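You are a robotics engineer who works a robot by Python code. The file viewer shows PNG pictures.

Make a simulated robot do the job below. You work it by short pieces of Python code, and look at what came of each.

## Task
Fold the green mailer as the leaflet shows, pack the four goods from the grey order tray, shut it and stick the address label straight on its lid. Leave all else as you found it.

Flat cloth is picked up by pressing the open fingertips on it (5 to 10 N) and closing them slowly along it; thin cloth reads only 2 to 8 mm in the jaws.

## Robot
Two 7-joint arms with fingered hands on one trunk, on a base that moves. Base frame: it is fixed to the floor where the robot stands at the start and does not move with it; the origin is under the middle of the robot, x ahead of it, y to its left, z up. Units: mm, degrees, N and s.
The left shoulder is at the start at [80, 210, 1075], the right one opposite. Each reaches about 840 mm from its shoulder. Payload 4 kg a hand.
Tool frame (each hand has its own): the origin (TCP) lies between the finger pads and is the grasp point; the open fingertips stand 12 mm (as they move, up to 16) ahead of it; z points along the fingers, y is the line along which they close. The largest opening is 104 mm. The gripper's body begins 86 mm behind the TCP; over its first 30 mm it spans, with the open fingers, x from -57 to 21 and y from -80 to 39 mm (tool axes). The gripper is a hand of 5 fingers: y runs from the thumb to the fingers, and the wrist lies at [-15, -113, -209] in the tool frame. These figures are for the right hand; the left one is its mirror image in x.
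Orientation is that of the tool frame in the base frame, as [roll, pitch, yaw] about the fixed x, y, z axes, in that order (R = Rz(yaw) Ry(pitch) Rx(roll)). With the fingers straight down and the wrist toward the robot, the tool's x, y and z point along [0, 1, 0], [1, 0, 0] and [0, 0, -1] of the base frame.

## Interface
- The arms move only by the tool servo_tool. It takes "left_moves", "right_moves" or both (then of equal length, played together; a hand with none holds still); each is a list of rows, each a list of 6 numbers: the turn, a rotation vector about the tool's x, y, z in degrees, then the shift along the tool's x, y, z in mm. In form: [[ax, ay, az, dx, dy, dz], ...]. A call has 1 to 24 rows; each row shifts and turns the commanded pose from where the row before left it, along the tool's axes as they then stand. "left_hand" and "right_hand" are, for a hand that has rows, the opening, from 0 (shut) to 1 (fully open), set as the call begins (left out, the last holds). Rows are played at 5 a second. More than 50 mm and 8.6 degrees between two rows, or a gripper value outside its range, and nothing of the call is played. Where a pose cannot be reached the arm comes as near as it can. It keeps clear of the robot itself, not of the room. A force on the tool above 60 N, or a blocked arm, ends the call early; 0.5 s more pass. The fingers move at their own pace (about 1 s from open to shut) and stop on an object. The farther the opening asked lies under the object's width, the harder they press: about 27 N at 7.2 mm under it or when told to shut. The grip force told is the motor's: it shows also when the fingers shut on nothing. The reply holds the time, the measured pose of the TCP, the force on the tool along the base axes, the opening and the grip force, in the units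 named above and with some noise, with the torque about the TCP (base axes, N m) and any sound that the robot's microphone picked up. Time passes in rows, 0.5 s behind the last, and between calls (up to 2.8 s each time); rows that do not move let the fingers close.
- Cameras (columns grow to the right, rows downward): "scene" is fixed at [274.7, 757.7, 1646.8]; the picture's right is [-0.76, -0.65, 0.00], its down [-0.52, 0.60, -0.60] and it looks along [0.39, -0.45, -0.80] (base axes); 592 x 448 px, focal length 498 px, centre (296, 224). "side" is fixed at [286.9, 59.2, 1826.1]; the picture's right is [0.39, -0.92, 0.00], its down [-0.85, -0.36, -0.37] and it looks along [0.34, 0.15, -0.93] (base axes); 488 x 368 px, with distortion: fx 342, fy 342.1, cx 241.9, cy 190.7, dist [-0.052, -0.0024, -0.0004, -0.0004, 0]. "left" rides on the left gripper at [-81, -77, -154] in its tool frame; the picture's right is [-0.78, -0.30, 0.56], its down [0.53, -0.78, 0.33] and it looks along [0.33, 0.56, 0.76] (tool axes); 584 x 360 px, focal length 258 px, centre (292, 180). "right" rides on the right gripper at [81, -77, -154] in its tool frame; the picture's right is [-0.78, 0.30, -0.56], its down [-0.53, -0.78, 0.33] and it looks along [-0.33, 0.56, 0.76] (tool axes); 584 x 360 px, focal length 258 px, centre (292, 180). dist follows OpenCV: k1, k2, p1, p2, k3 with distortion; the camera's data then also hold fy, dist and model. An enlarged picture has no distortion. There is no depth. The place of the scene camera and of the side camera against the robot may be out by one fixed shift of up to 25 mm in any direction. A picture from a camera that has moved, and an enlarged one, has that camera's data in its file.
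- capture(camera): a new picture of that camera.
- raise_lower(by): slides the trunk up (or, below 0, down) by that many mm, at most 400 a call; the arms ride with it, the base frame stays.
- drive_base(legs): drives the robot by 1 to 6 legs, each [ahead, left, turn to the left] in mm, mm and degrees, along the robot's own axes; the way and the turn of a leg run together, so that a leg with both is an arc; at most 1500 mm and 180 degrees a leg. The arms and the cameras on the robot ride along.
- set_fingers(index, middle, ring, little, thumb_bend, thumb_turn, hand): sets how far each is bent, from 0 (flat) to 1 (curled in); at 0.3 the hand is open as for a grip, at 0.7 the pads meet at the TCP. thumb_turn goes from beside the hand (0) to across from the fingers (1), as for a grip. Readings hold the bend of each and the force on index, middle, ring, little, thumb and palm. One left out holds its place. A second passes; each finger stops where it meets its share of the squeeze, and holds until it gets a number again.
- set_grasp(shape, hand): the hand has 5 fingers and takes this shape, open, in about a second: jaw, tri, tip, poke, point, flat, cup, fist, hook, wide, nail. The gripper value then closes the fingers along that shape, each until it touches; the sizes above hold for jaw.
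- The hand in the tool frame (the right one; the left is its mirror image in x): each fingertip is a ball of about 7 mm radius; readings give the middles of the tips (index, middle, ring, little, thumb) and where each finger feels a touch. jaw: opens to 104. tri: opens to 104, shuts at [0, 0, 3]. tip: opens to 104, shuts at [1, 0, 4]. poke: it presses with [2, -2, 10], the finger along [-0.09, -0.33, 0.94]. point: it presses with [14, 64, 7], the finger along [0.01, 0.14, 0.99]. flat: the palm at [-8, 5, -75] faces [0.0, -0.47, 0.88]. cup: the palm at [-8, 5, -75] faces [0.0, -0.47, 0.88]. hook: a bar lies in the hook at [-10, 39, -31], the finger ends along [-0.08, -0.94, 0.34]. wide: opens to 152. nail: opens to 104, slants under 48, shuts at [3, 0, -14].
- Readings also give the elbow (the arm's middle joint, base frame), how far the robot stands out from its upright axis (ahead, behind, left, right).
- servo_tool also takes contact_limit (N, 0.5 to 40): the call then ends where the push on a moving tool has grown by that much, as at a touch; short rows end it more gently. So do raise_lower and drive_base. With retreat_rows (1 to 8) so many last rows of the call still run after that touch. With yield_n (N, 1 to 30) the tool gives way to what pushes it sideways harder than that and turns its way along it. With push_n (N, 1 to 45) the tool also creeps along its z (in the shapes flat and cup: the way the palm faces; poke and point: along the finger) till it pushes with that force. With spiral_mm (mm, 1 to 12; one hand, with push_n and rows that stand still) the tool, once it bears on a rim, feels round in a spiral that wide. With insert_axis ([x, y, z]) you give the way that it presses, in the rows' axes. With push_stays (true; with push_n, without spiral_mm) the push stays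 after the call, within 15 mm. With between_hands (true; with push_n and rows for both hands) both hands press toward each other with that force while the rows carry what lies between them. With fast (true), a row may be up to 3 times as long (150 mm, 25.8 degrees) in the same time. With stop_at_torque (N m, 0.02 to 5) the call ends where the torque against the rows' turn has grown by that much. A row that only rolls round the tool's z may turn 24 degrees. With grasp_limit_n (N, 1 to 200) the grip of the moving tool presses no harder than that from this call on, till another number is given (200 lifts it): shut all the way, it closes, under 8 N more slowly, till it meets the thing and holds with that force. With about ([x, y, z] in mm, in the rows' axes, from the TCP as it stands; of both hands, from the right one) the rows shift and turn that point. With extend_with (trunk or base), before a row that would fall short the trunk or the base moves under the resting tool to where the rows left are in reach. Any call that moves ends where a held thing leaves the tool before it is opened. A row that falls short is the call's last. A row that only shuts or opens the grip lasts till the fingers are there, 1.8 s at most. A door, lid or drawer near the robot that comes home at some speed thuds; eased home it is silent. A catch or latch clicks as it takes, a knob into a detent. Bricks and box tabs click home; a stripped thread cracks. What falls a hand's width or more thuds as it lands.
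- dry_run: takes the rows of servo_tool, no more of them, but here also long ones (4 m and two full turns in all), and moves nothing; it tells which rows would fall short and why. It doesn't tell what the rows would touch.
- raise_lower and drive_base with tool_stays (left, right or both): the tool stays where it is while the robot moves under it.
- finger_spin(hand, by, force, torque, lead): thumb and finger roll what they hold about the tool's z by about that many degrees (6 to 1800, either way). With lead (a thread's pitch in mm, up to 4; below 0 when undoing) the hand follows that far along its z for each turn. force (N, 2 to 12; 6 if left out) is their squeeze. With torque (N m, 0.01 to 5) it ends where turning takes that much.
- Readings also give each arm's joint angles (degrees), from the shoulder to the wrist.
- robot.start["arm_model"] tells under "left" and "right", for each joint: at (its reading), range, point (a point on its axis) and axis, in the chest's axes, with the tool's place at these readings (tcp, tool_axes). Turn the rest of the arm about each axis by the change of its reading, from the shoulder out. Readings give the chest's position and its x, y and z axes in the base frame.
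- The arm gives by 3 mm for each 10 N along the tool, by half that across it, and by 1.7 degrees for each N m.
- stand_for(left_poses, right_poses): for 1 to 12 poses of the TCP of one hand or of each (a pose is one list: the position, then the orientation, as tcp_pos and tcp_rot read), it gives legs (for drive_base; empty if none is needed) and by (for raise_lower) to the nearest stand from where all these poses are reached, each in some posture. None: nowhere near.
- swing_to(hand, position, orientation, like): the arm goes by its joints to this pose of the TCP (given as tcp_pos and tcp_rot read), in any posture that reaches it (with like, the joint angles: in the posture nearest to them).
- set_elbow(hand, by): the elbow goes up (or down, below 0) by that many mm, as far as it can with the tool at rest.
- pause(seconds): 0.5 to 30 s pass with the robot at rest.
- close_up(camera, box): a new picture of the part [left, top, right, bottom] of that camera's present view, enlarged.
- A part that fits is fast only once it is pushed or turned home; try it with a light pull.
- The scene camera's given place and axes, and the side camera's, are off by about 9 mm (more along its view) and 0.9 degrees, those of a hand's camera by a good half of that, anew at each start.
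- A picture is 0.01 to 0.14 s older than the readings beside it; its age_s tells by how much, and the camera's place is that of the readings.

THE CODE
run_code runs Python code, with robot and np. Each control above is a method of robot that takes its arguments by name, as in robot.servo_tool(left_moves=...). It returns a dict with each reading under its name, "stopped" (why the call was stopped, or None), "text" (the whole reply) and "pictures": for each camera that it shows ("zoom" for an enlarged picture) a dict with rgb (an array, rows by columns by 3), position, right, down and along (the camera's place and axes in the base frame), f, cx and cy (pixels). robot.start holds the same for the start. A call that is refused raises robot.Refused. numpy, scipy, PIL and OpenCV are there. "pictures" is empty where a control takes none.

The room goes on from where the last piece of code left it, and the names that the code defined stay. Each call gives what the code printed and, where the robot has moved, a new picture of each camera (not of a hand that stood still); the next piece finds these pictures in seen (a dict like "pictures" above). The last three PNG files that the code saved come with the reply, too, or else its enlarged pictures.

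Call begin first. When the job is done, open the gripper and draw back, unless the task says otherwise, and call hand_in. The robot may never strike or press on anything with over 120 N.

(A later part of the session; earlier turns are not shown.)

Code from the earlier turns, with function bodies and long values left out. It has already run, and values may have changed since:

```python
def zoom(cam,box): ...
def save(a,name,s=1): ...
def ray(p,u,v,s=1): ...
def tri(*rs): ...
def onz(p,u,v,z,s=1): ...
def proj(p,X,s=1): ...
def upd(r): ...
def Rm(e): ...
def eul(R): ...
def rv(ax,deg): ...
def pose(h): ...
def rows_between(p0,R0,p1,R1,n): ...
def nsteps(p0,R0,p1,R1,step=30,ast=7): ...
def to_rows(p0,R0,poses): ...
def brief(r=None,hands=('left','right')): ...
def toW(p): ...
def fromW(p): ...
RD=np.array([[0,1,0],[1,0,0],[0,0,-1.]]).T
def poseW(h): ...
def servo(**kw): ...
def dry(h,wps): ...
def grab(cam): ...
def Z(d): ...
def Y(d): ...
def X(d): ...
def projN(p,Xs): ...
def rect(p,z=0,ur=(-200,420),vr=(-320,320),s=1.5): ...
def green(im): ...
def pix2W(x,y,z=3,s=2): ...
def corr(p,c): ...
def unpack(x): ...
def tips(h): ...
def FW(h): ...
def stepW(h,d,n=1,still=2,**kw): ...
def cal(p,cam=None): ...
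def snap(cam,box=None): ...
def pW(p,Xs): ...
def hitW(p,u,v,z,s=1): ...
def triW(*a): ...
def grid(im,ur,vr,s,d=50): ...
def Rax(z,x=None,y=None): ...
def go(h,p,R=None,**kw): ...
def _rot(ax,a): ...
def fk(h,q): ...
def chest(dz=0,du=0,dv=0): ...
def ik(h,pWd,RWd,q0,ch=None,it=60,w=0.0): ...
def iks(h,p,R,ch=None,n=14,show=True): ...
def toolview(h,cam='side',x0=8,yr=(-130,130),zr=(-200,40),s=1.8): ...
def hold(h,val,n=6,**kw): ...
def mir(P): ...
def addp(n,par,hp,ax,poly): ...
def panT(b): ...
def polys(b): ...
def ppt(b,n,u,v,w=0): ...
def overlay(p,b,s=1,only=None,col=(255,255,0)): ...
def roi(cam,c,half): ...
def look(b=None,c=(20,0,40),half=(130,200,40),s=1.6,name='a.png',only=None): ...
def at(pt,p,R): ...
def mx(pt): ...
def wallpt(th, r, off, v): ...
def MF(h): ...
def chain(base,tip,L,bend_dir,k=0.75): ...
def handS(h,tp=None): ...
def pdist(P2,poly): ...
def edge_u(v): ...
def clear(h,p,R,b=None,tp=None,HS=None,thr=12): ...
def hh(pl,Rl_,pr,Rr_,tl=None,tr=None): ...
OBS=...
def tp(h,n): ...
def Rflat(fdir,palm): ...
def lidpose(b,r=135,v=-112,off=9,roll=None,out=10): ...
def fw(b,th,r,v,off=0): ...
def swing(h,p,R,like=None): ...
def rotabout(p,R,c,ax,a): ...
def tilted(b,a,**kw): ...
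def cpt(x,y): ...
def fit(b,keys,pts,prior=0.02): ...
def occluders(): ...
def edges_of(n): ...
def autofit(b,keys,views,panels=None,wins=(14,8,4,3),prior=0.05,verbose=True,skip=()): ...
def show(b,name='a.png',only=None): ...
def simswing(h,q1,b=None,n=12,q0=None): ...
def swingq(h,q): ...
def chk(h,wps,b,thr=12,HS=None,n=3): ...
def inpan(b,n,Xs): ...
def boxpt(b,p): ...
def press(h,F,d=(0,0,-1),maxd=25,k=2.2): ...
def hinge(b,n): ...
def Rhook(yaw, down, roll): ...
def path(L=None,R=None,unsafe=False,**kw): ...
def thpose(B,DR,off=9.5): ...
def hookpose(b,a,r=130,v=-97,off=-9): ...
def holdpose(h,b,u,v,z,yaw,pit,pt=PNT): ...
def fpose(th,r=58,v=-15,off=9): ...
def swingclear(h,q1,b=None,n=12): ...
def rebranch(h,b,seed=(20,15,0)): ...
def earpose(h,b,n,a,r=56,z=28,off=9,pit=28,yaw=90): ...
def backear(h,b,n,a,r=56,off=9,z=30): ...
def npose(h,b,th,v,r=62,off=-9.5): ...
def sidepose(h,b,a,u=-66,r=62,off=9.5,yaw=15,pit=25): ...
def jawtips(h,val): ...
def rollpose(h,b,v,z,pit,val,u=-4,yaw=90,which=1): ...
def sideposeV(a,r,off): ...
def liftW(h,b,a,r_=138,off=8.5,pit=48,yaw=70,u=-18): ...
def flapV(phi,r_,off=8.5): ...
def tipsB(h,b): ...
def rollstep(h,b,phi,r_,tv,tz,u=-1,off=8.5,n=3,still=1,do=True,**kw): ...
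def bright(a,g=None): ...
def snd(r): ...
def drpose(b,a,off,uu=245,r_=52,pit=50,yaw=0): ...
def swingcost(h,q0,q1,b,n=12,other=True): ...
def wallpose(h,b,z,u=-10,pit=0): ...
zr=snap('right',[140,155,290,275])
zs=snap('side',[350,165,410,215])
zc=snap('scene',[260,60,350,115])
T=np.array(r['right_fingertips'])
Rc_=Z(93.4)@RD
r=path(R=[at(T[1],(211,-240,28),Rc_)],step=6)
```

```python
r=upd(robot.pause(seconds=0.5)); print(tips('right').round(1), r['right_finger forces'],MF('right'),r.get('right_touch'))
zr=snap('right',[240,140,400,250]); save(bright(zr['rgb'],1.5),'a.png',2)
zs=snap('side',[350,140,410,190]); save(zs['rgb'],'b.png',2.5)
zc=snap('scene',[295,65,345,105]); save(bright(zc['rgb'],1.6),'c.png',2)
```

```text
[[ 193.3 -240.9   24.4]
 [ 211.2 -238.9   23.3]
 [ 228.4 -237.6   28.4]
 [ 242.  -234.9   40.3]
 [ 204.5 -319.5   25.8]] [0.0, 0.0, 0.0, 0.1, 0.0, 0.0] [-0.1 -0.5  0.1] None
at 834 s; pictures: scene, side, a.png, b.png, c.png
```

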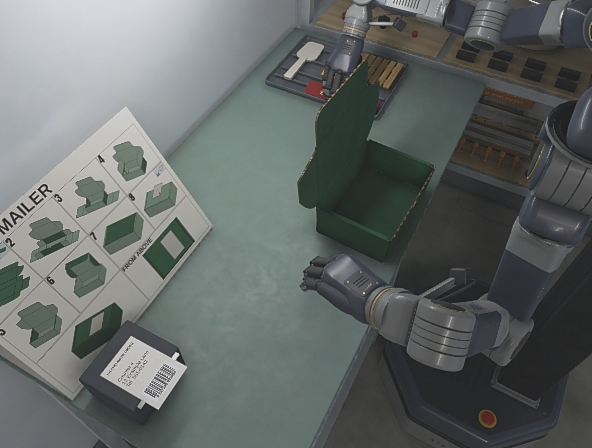

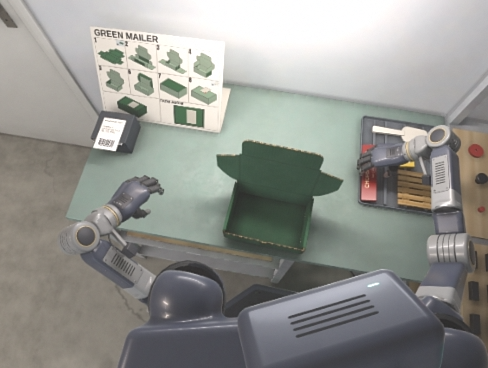

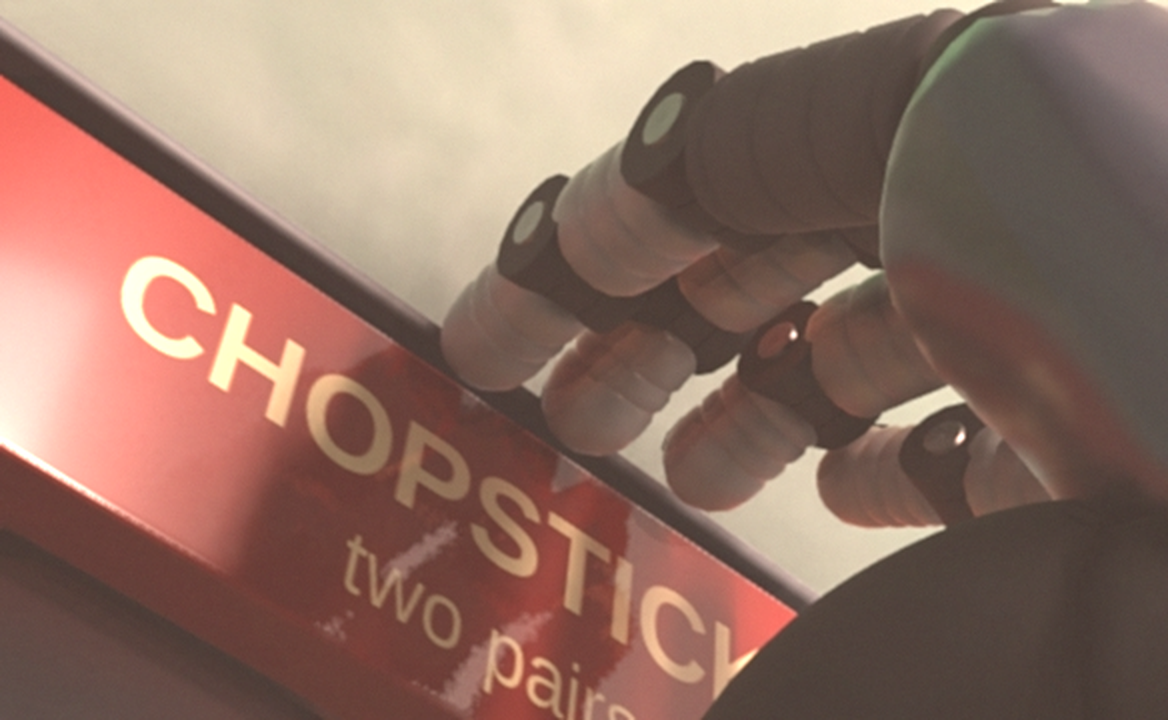

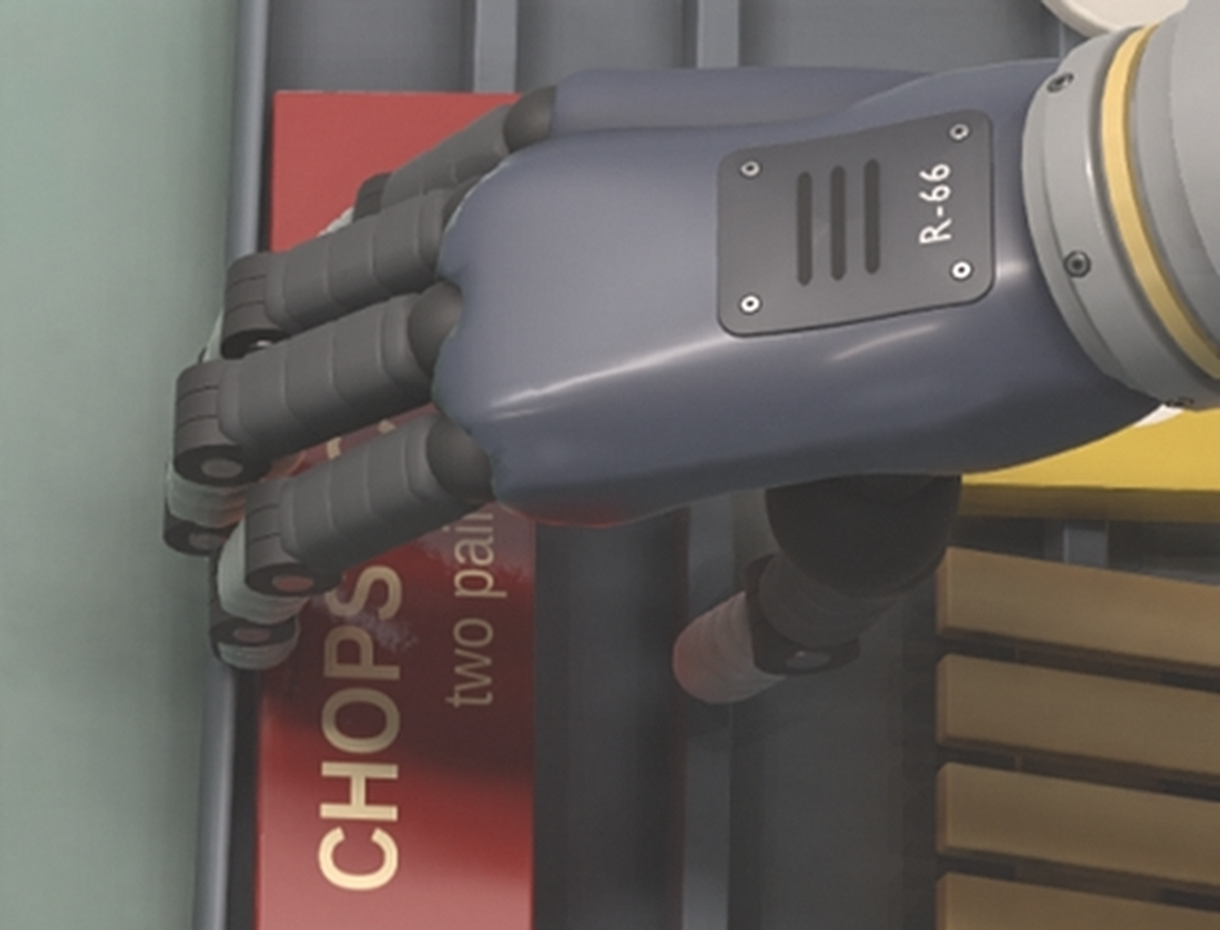

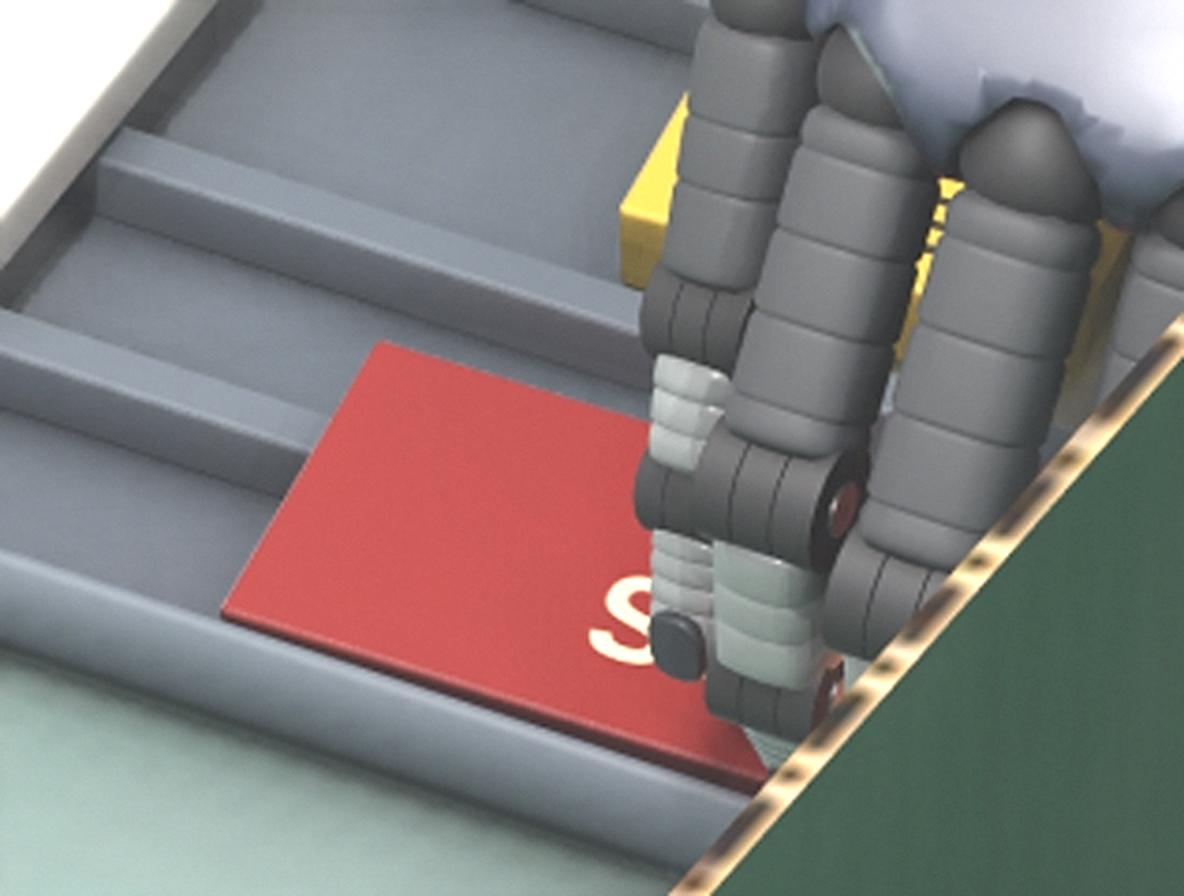

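```python
dv=Z(3.4)@np.array([0,-1.,0]); fz=0
for i in range(8):
    dz=-1.2 if fz<1.5 else (-0.5 if fz<3 else 0)
    if tips('right')[1][2]<17.5: dz=0
    r=stepW('right',dv*2.2+[0,0,dz],n=1,still=2); F=MF('right'); fz=F[2]
    print(i,tips('right')[1].round(1),F,r['right_finger forces'],r.get('right_touch'))
    if np.linalg.norm(F)>8: break
zr=snap('right',[150,120,400,320]); save(bright(zr['rgb'],1.5),'a.png',2)
zs=snap('side',[350,135,430,215]); save(zs['rgb'],'b.png',2.5)
zc=snap('scene',[295,65,345,105]); save(bright(zc['rgb'],1.6),'c.png',2)
```

```text
0 [ 210.2 -241.    22.4] [-0.6 -0.4  1.9] [1.8, 0.0, 0.0, 0.0, 0.1, 0.0] [[10.8, 42.0, 12.0], None, None, None, None]
1 [ 210.9 -244.2   20.9] [0.1 0.2 0.3] [0.0, 0.6, 0.1, 0.0, 0.1, 0.1] [None, [-12.0, 37.4, 11.0], None, None, None]
2 [ 211.9 -245.9   19.3] [-0.3  0.7  2. ] [0.2, 2.1, 0.0, 0.0, 0.0, 0.0] [[6.7, 38.1, 10.1], [-12.1, 37.3, 10.1], None, None, None]
3 [ 211.3 -247.4   19.3] [-0.   0.8  1.5] [0.3, 1.7, 0.0, 0.0, 0.1, 0.0] [[5.7, 36.8, 9.5], [-11.8, 37.1, 9.9], None, None, None]
4 [ 210.4 -248.8   22. ] [-0.3  1.3  3. ] [0.8, 3.2, 0.1, 0.0, 0.1, 0.0] [[5.9, 37.5, 9.9], [-11.0, 38.3, 9.8], None, None, None]
5 [ 211.1 -252.8   22.2] [0.1 1.5 1.7] [0.3, 1.7, 0.1, 0.0, 0.1, 0.0] [[6.0, 36.5, 10.0], [-11.8, 37.5, 10.5], None, None, None]
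6 [ 211.9 -255.1   19.9] [0.2 1.7 2.9] [0.7, 2.4, 0.0, 0.1, 0.1, 0.1] [[6.5, 36.7, 8.8], [-11.5, 36.6, 9.3], None, None, None]
7 [ 210.8 -256.    20.5] [0.  1.4 3.5] [2.1, 1.9, 0.0, 0.0, 0.0, 0.0] [[6.6, 37.2, 9.3], [-12.0, 36.7, 10.0], None, None, None]
at 841 s; pictures: scene, right, side, a.png, b.png, c.png
```

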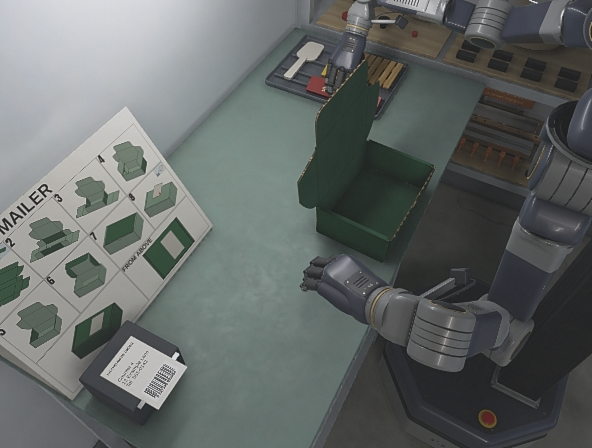

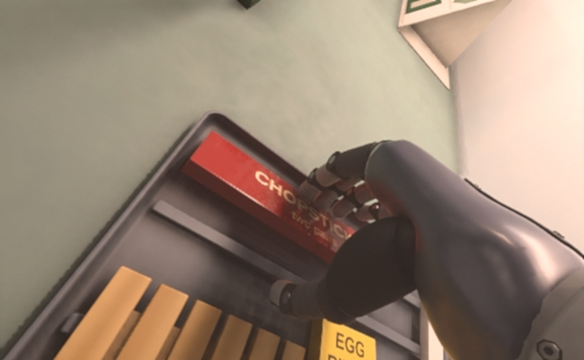

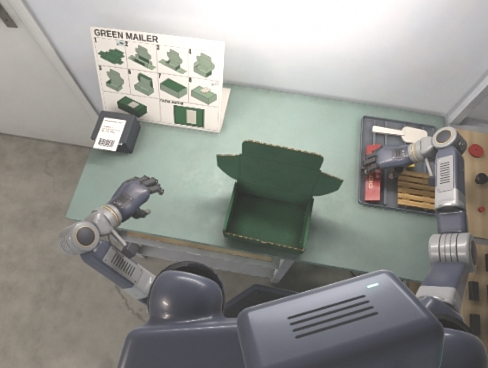

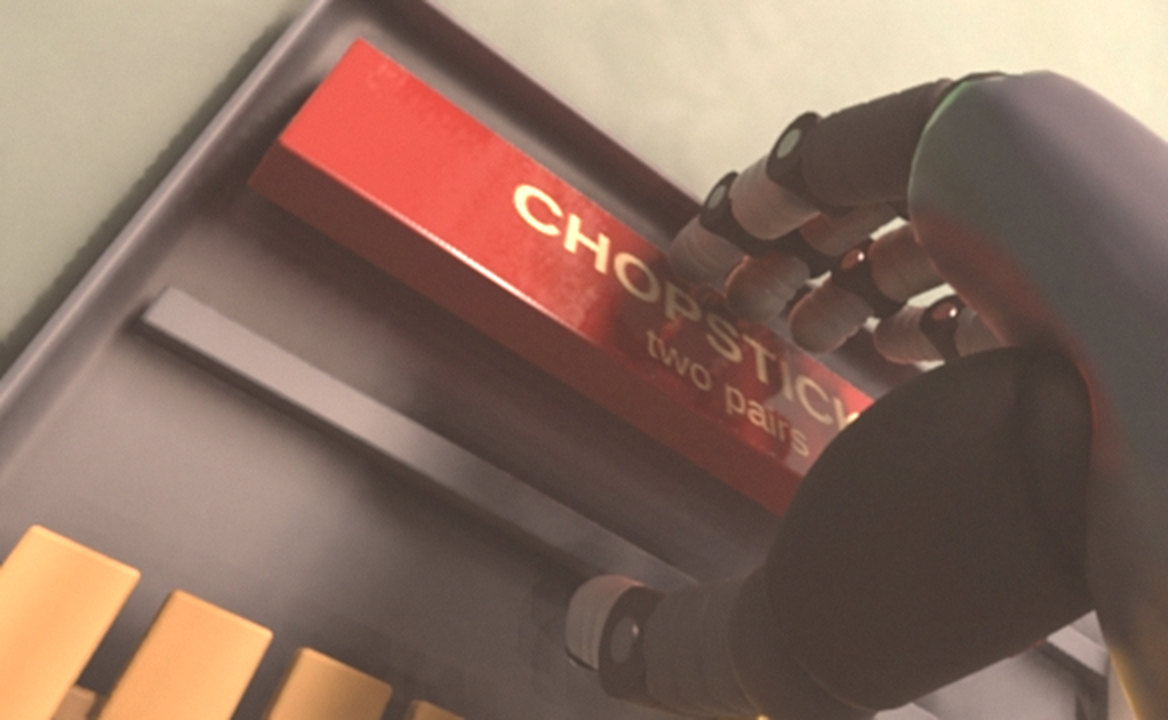

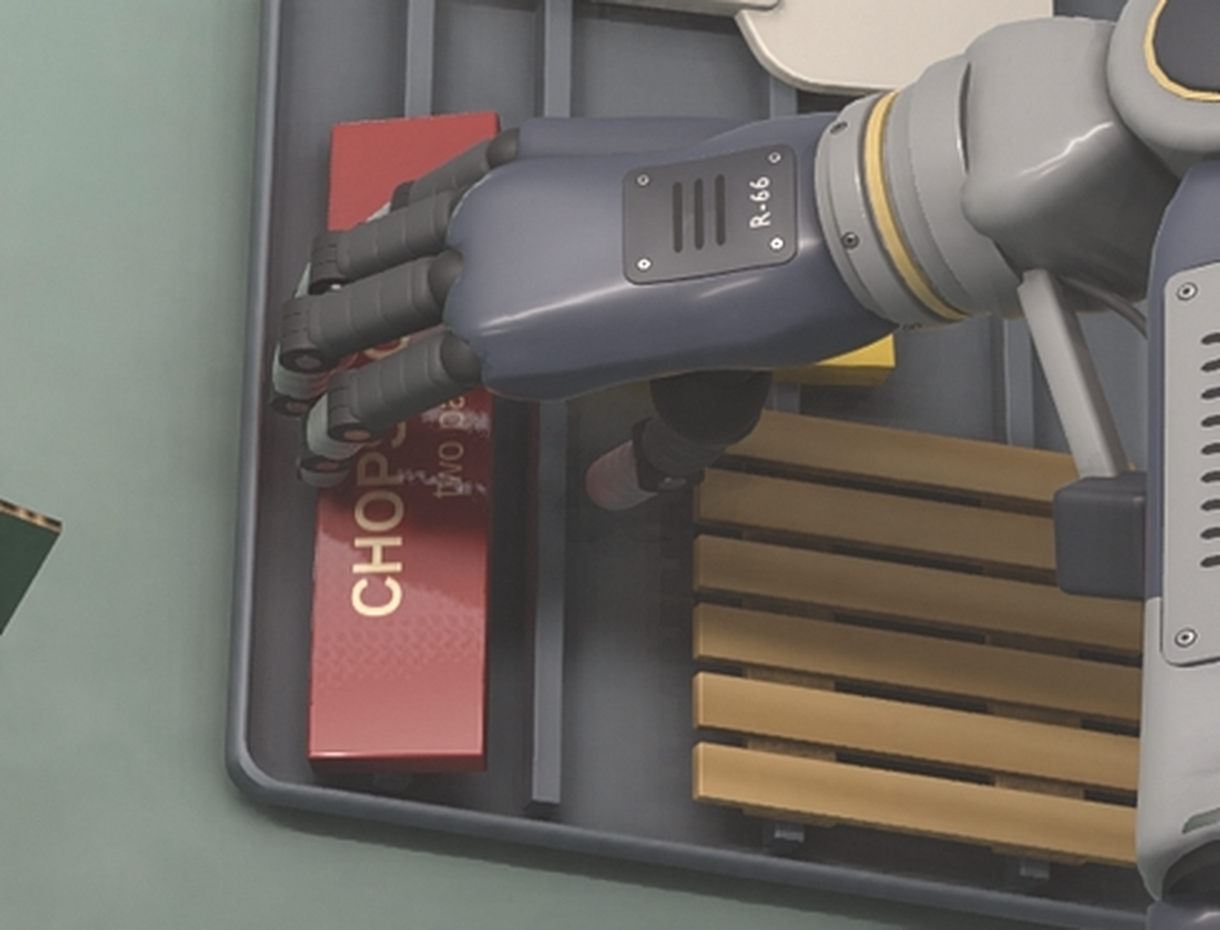

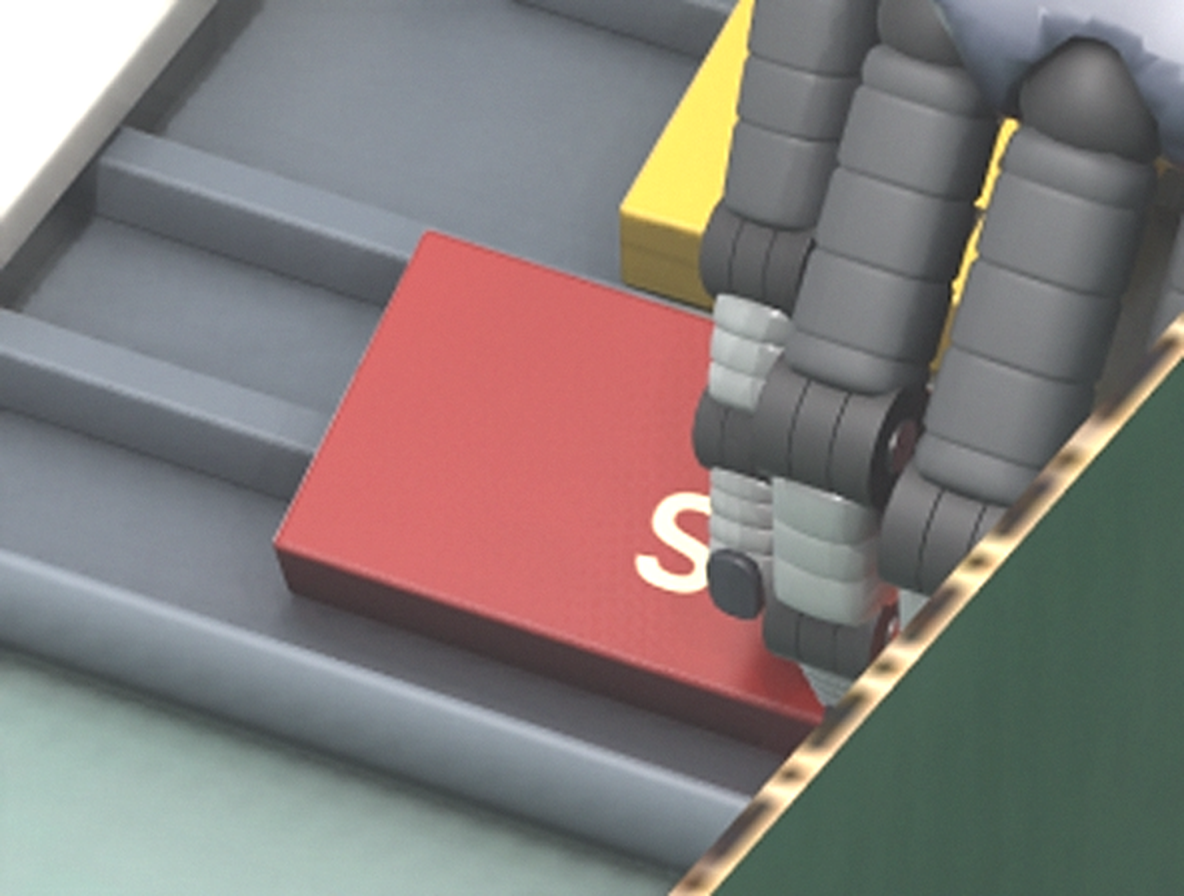

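```python
r=stepW('right',(0,0,14),n=7,still=0); r=stepW('right',(0,6,6),n=2,still=2); brief(r,['right'])
zr=snap('right',[150,120,400,320]); save(bright(zr['rgb'],1.5),'a.png',2)
zs=snap('side',[350,135,430,215]); save(zs['rgb'],'b.png',2.5)
zc=snap('scene',[295,65,345,105]); save(bright(zc['rgb'],1.6),'c.png',2)
```

```text
R W [ 203.1 -292.8   43.2] rot [-179.9    0.1 -165.7] F [-0.  -0.1 -0.9] w 63.6 ff [0.1, 0.0, 0.0, 0.0, 0.0, 0.1] j [25, 66, -49, 34, 80, -92, -93]
at 844 s; pictures: scene, right, side, a.png, b.png, c.png
```

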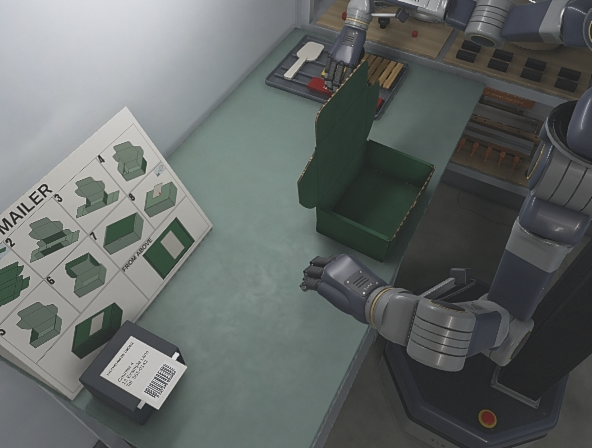

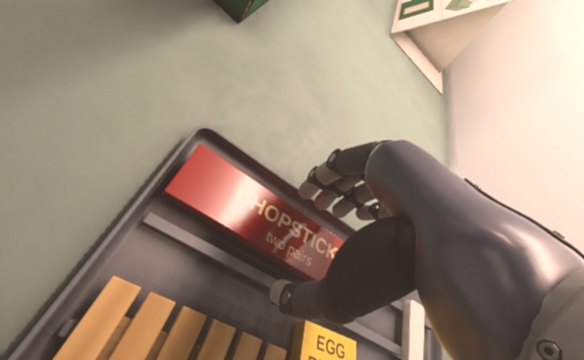

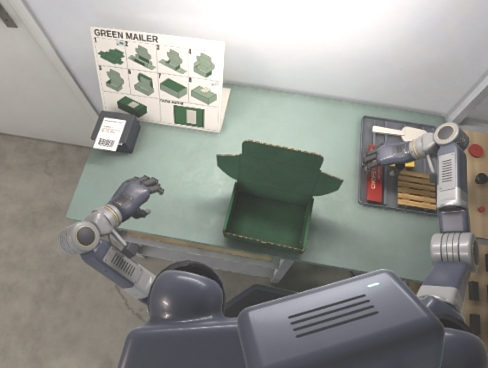

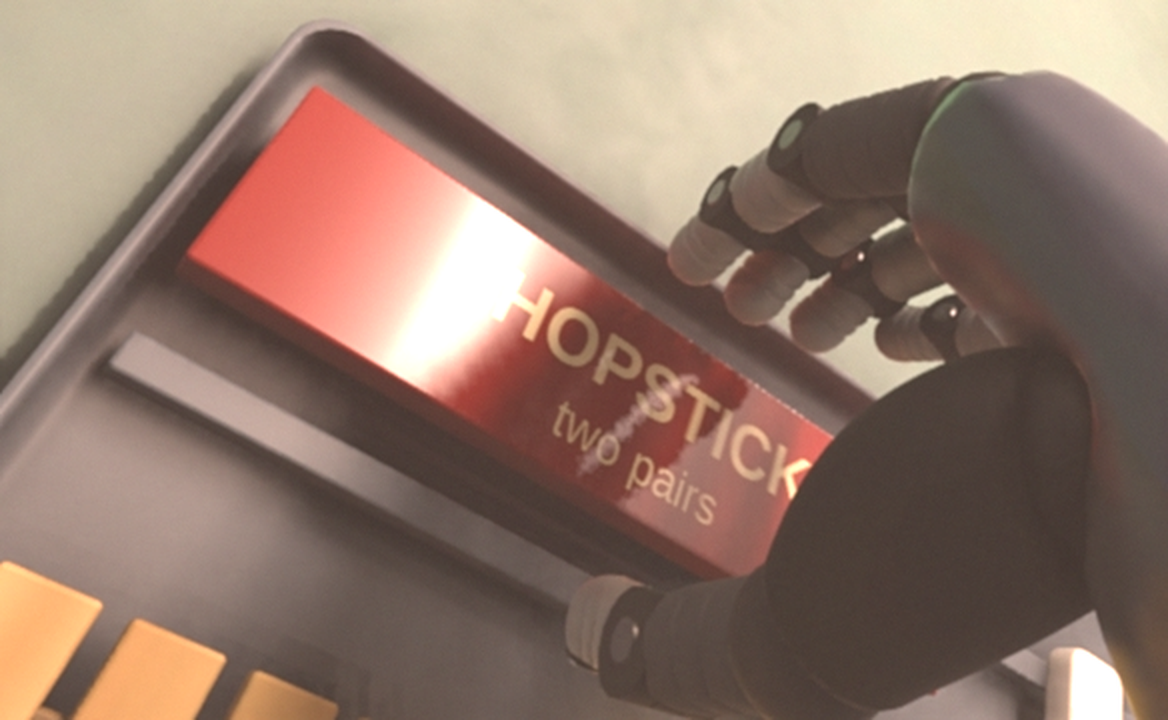

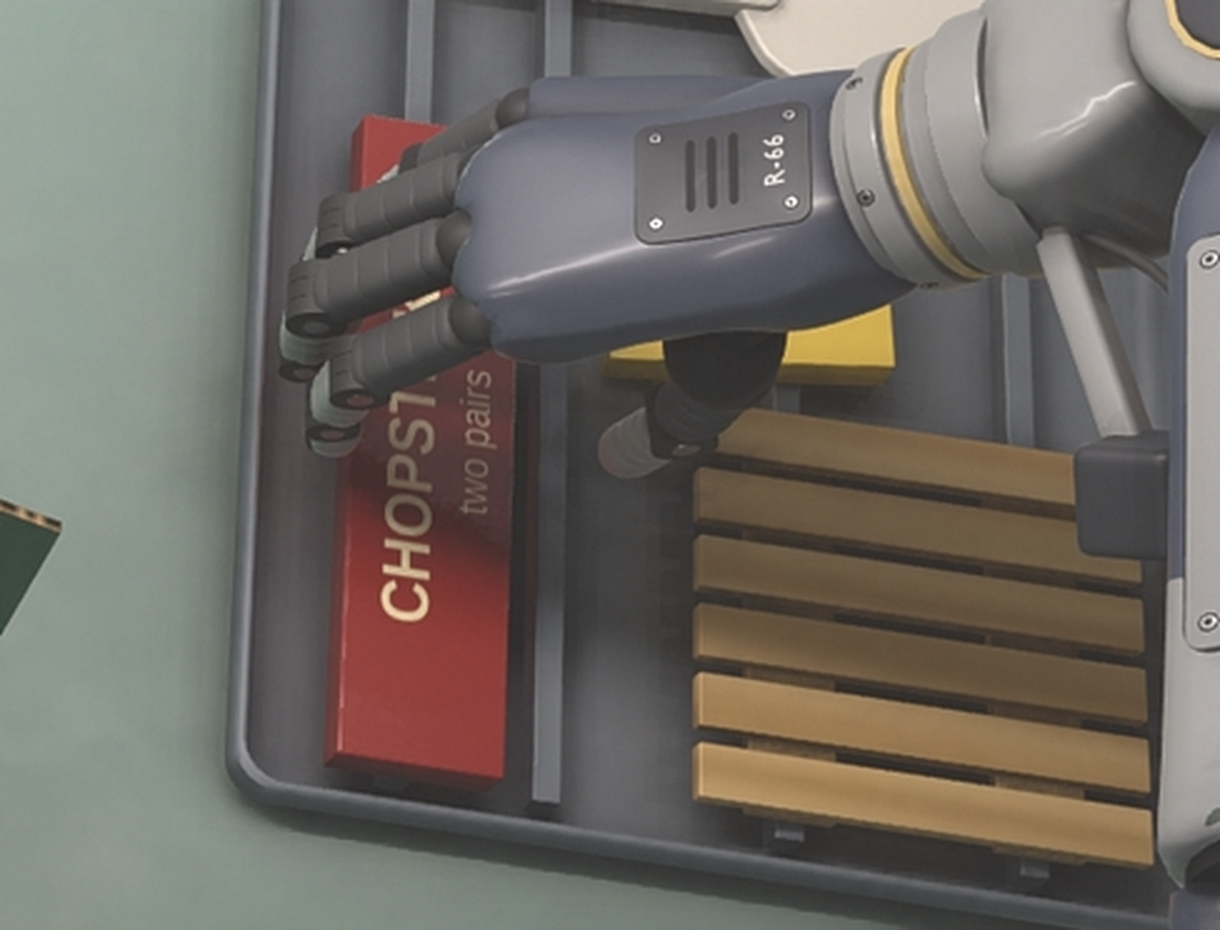

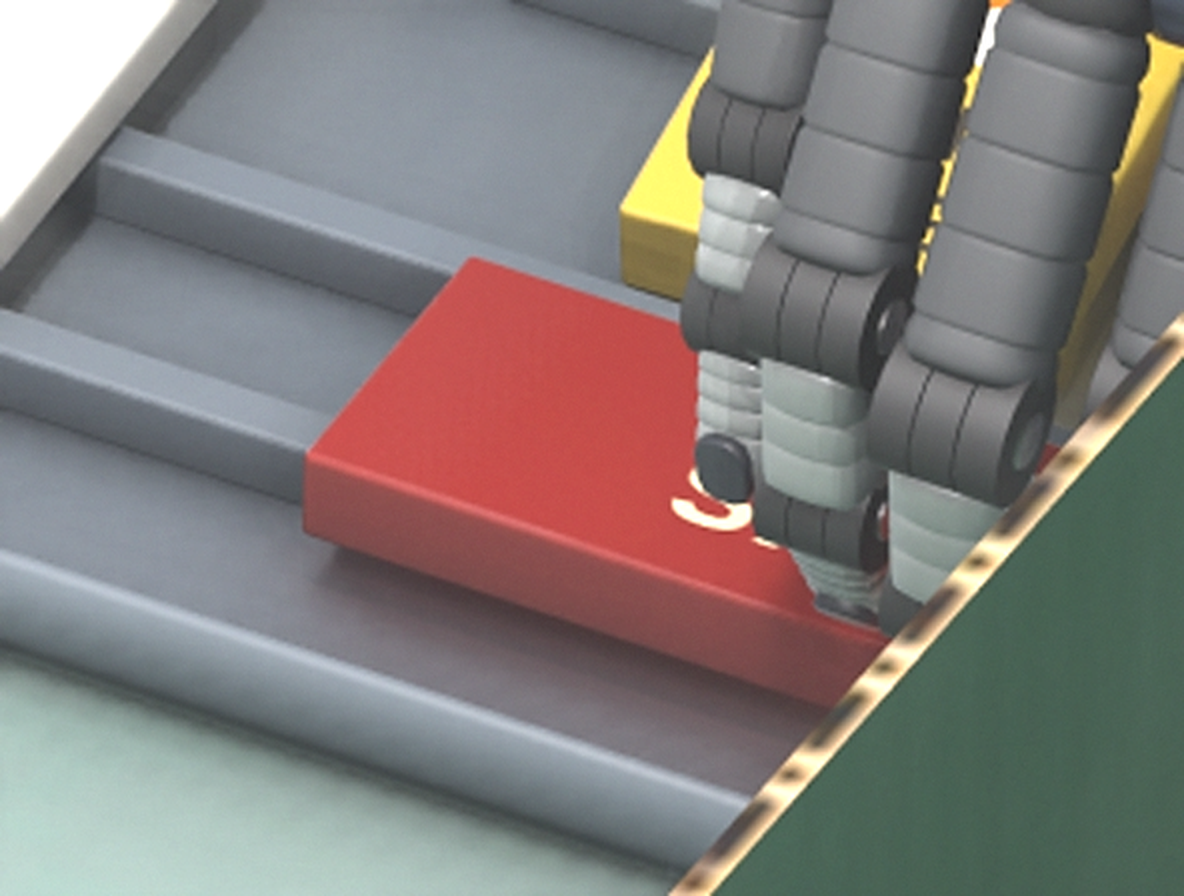

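```python
fl=triW((zr,318,88,2),(zs,340,752,2.5));fr=triW((zr,188,255,2),(zs,502,778,2.5));bl=triW((zc,306,457,2),(zs,366,116,2.5))
print(fl,fr,bl,hitW(zc,472,258,bl[0][2],2), triW((zc,304,530,2),(zs,352,133,2.5)))
```

```text
(array([ 108.7, -269.1,   23.3]), array([2.3, 2.3])) (array([ 110.2, -312.9,   21.8]), array([1.8, 1.8])) (array([ 305.7, -262.3,   21.9]), array([0.5, 0.5])) [ 306.6 -306.2   21.9] (array([ 305.3, -261.6,   12. ]), array([0.6, 0.6]))
at 844 s; pictures: none, as the robot has not moved
```

```python
Rg=Z(92)@RD
r=path(R=[(np.array([204,-287.6,42.]),Rg)],rh=0.54); r=hold('right',0.54,n=3); print(poseW('right')[0])
r=path(R=[(np.array([204,-287.6,21.]),Rg)],step=3,contact_limit=3); print(tips('right').round(1),FW('right'),r['right_finger forces'])
if not r['stopped']:
    r=hold('right',0.0,n=7,grasp_limit_n=12); brief(r,['right']); print(r.get('right_touch'))
    r=stepW('right',(0,0,20),n=5,still=3); brief(r,['right']); print(MF('right'))
zr=snap('right',[130,110,420,330]); save(bright(zr['rgb'],1.5),'a.png',2)
zc=snap('scene',[285,55,365,115]); save(bright(zc['rgb'],1.6),'c.png',2)
```

```text
[ 203.5 -286.3   41.3]
extra {'stopped in row 7 (right hand)': "the force on the tool changed by as much as was asked; the commanded pose now lies on the row's line, as far along as the tool got"}
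STOP stopped in row 7 (right hand): the force on the tool changed by as much as was asked; the commanded pose now lies on the row's line, as far along as the tool got
[[ 197.4 -254.    18.8]
 [ 213.7 -253.9   17.6]
 [ 231.2 -251.8   20.5]
 [ 245.3 -249.4   33.9]
 [ 205.  -324.2   18.6]] [-0.4  0.8  0.4] [0.0, 0.0, 0.0, 0.0, 0.1, 0.0]
at 847 s; pictures: scene, right, side, a.png, c.png
```

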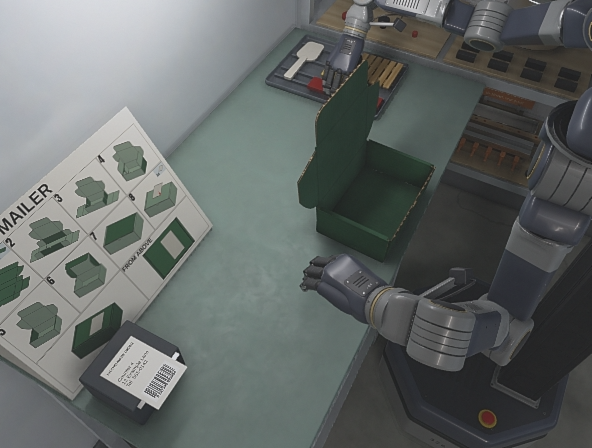

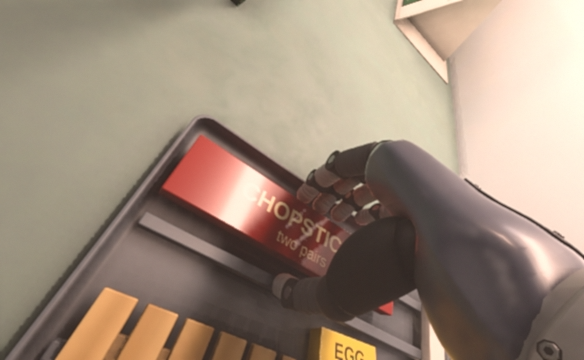

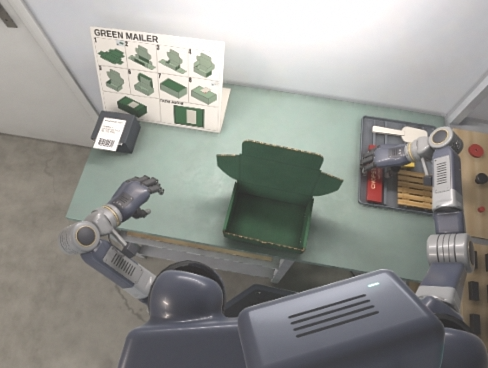

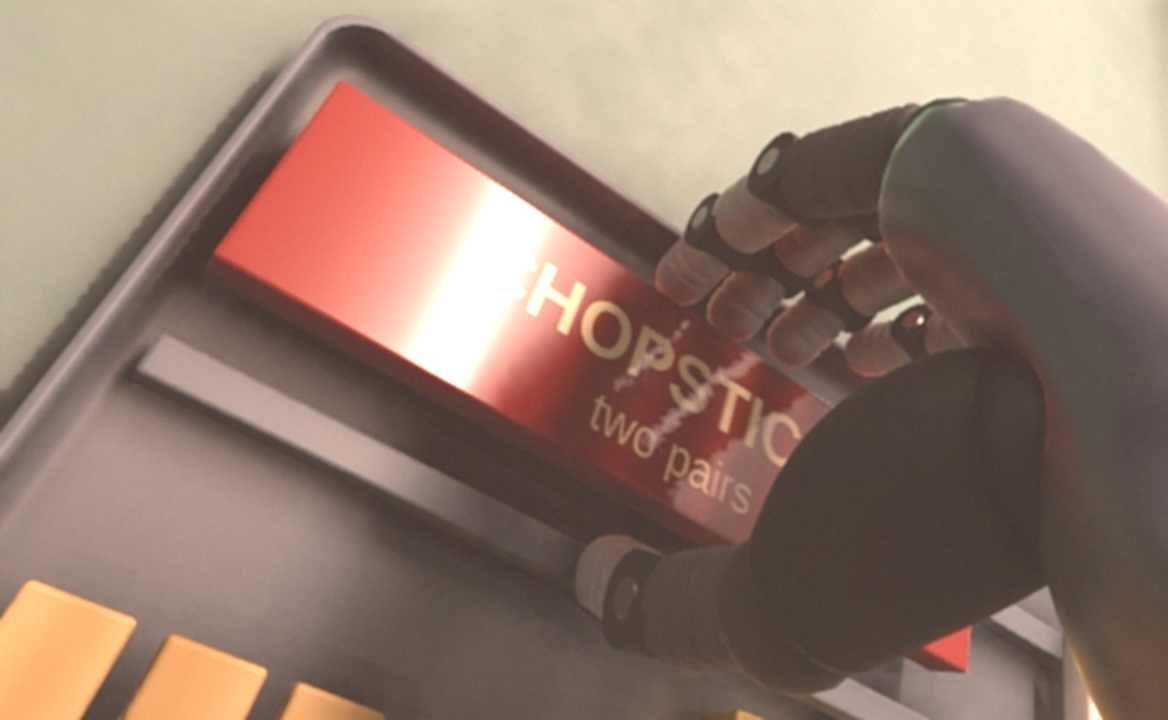

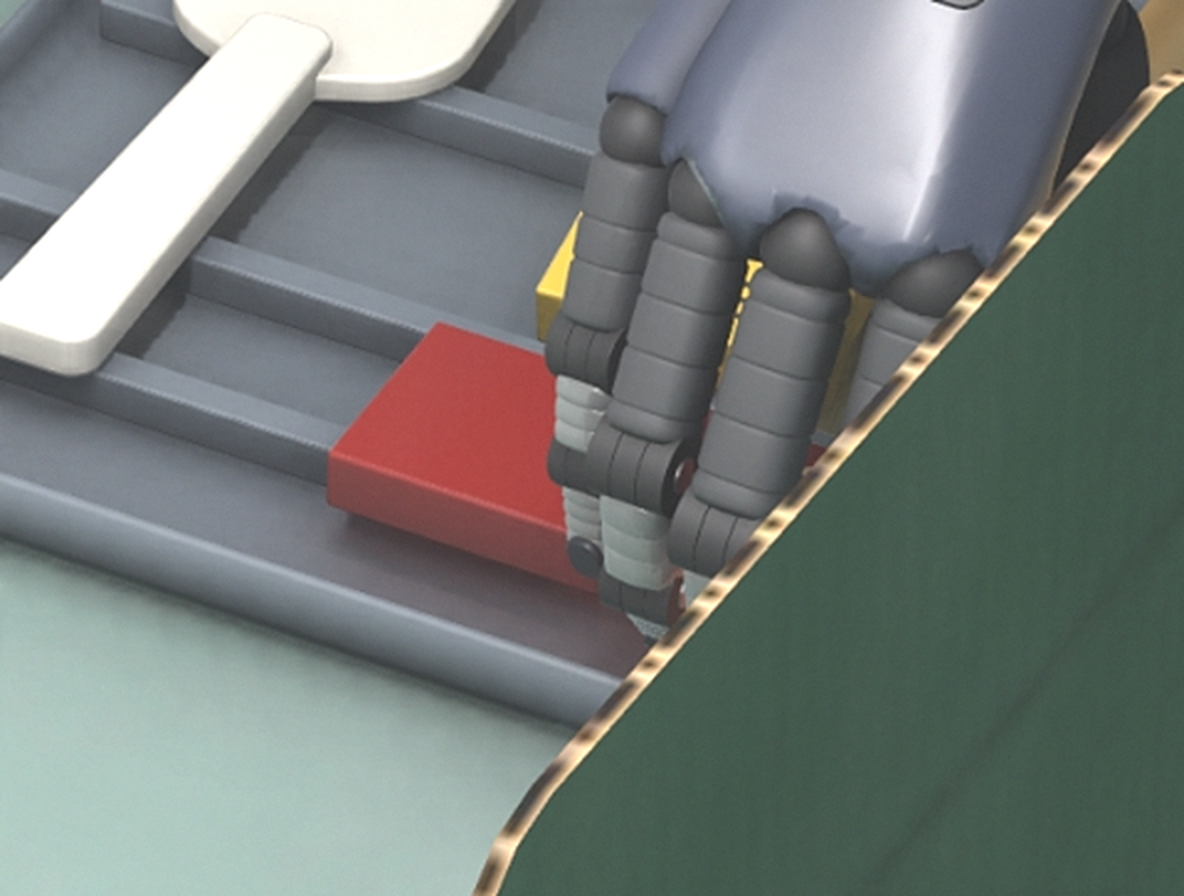

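```python
r=hold('right',0.0,n=7,grasp_limit_n=12); brief(r,['right']); print(r.get('right_touch'))
r=stepW('right',(0,0,20),n=5,still=3); brief(r,['right']); print(MF('right'),r.get('right_touch'))
zr=snap('right',[130,110,420,330]); save(bright(zr['rgb'],1.5),'a.png',2)
zc=snap('scene',[285,55,365,115]); save(bright(zc['rgb'],1.6),'c.png',2)
```

```text
R W [ 204.  -288.3   22. ] rot [-179.8    0.1 -167.3] F [0.8 0.5 1.4] w 38.3 ff [5.8, 4.1, 1.6, 0.0, 12.9, 0.1] j [24, 64, -48, 33, 79, -89, -93]
[[6.6, 21.2, 4.4], [-10.4, 20.2, 4.0], [-27.1, 19.9, -0.4], None, [0.5, -24.0, 4.0]]
R W [ 204.3 -287.    42.8] rot [-179.9    0.1 -167.3] F [-0.2 -0.2 -1.7] w 38.8 ff [5.7, 4.4, 1.9, 0.0, 12.0, 0.0] j [25, 65, -48, 36, 79, -91, -91]
[ 0.1  0.2 -0.7] [[7.5, 21.6, 4.0], [-11.5, 21.1, 4.0], [-26.8, 21.6, -0.5], None, [-1.0, -23.5, 2.2]]
at 851 s; pictures: scene, right, side, a.png, c.png
```

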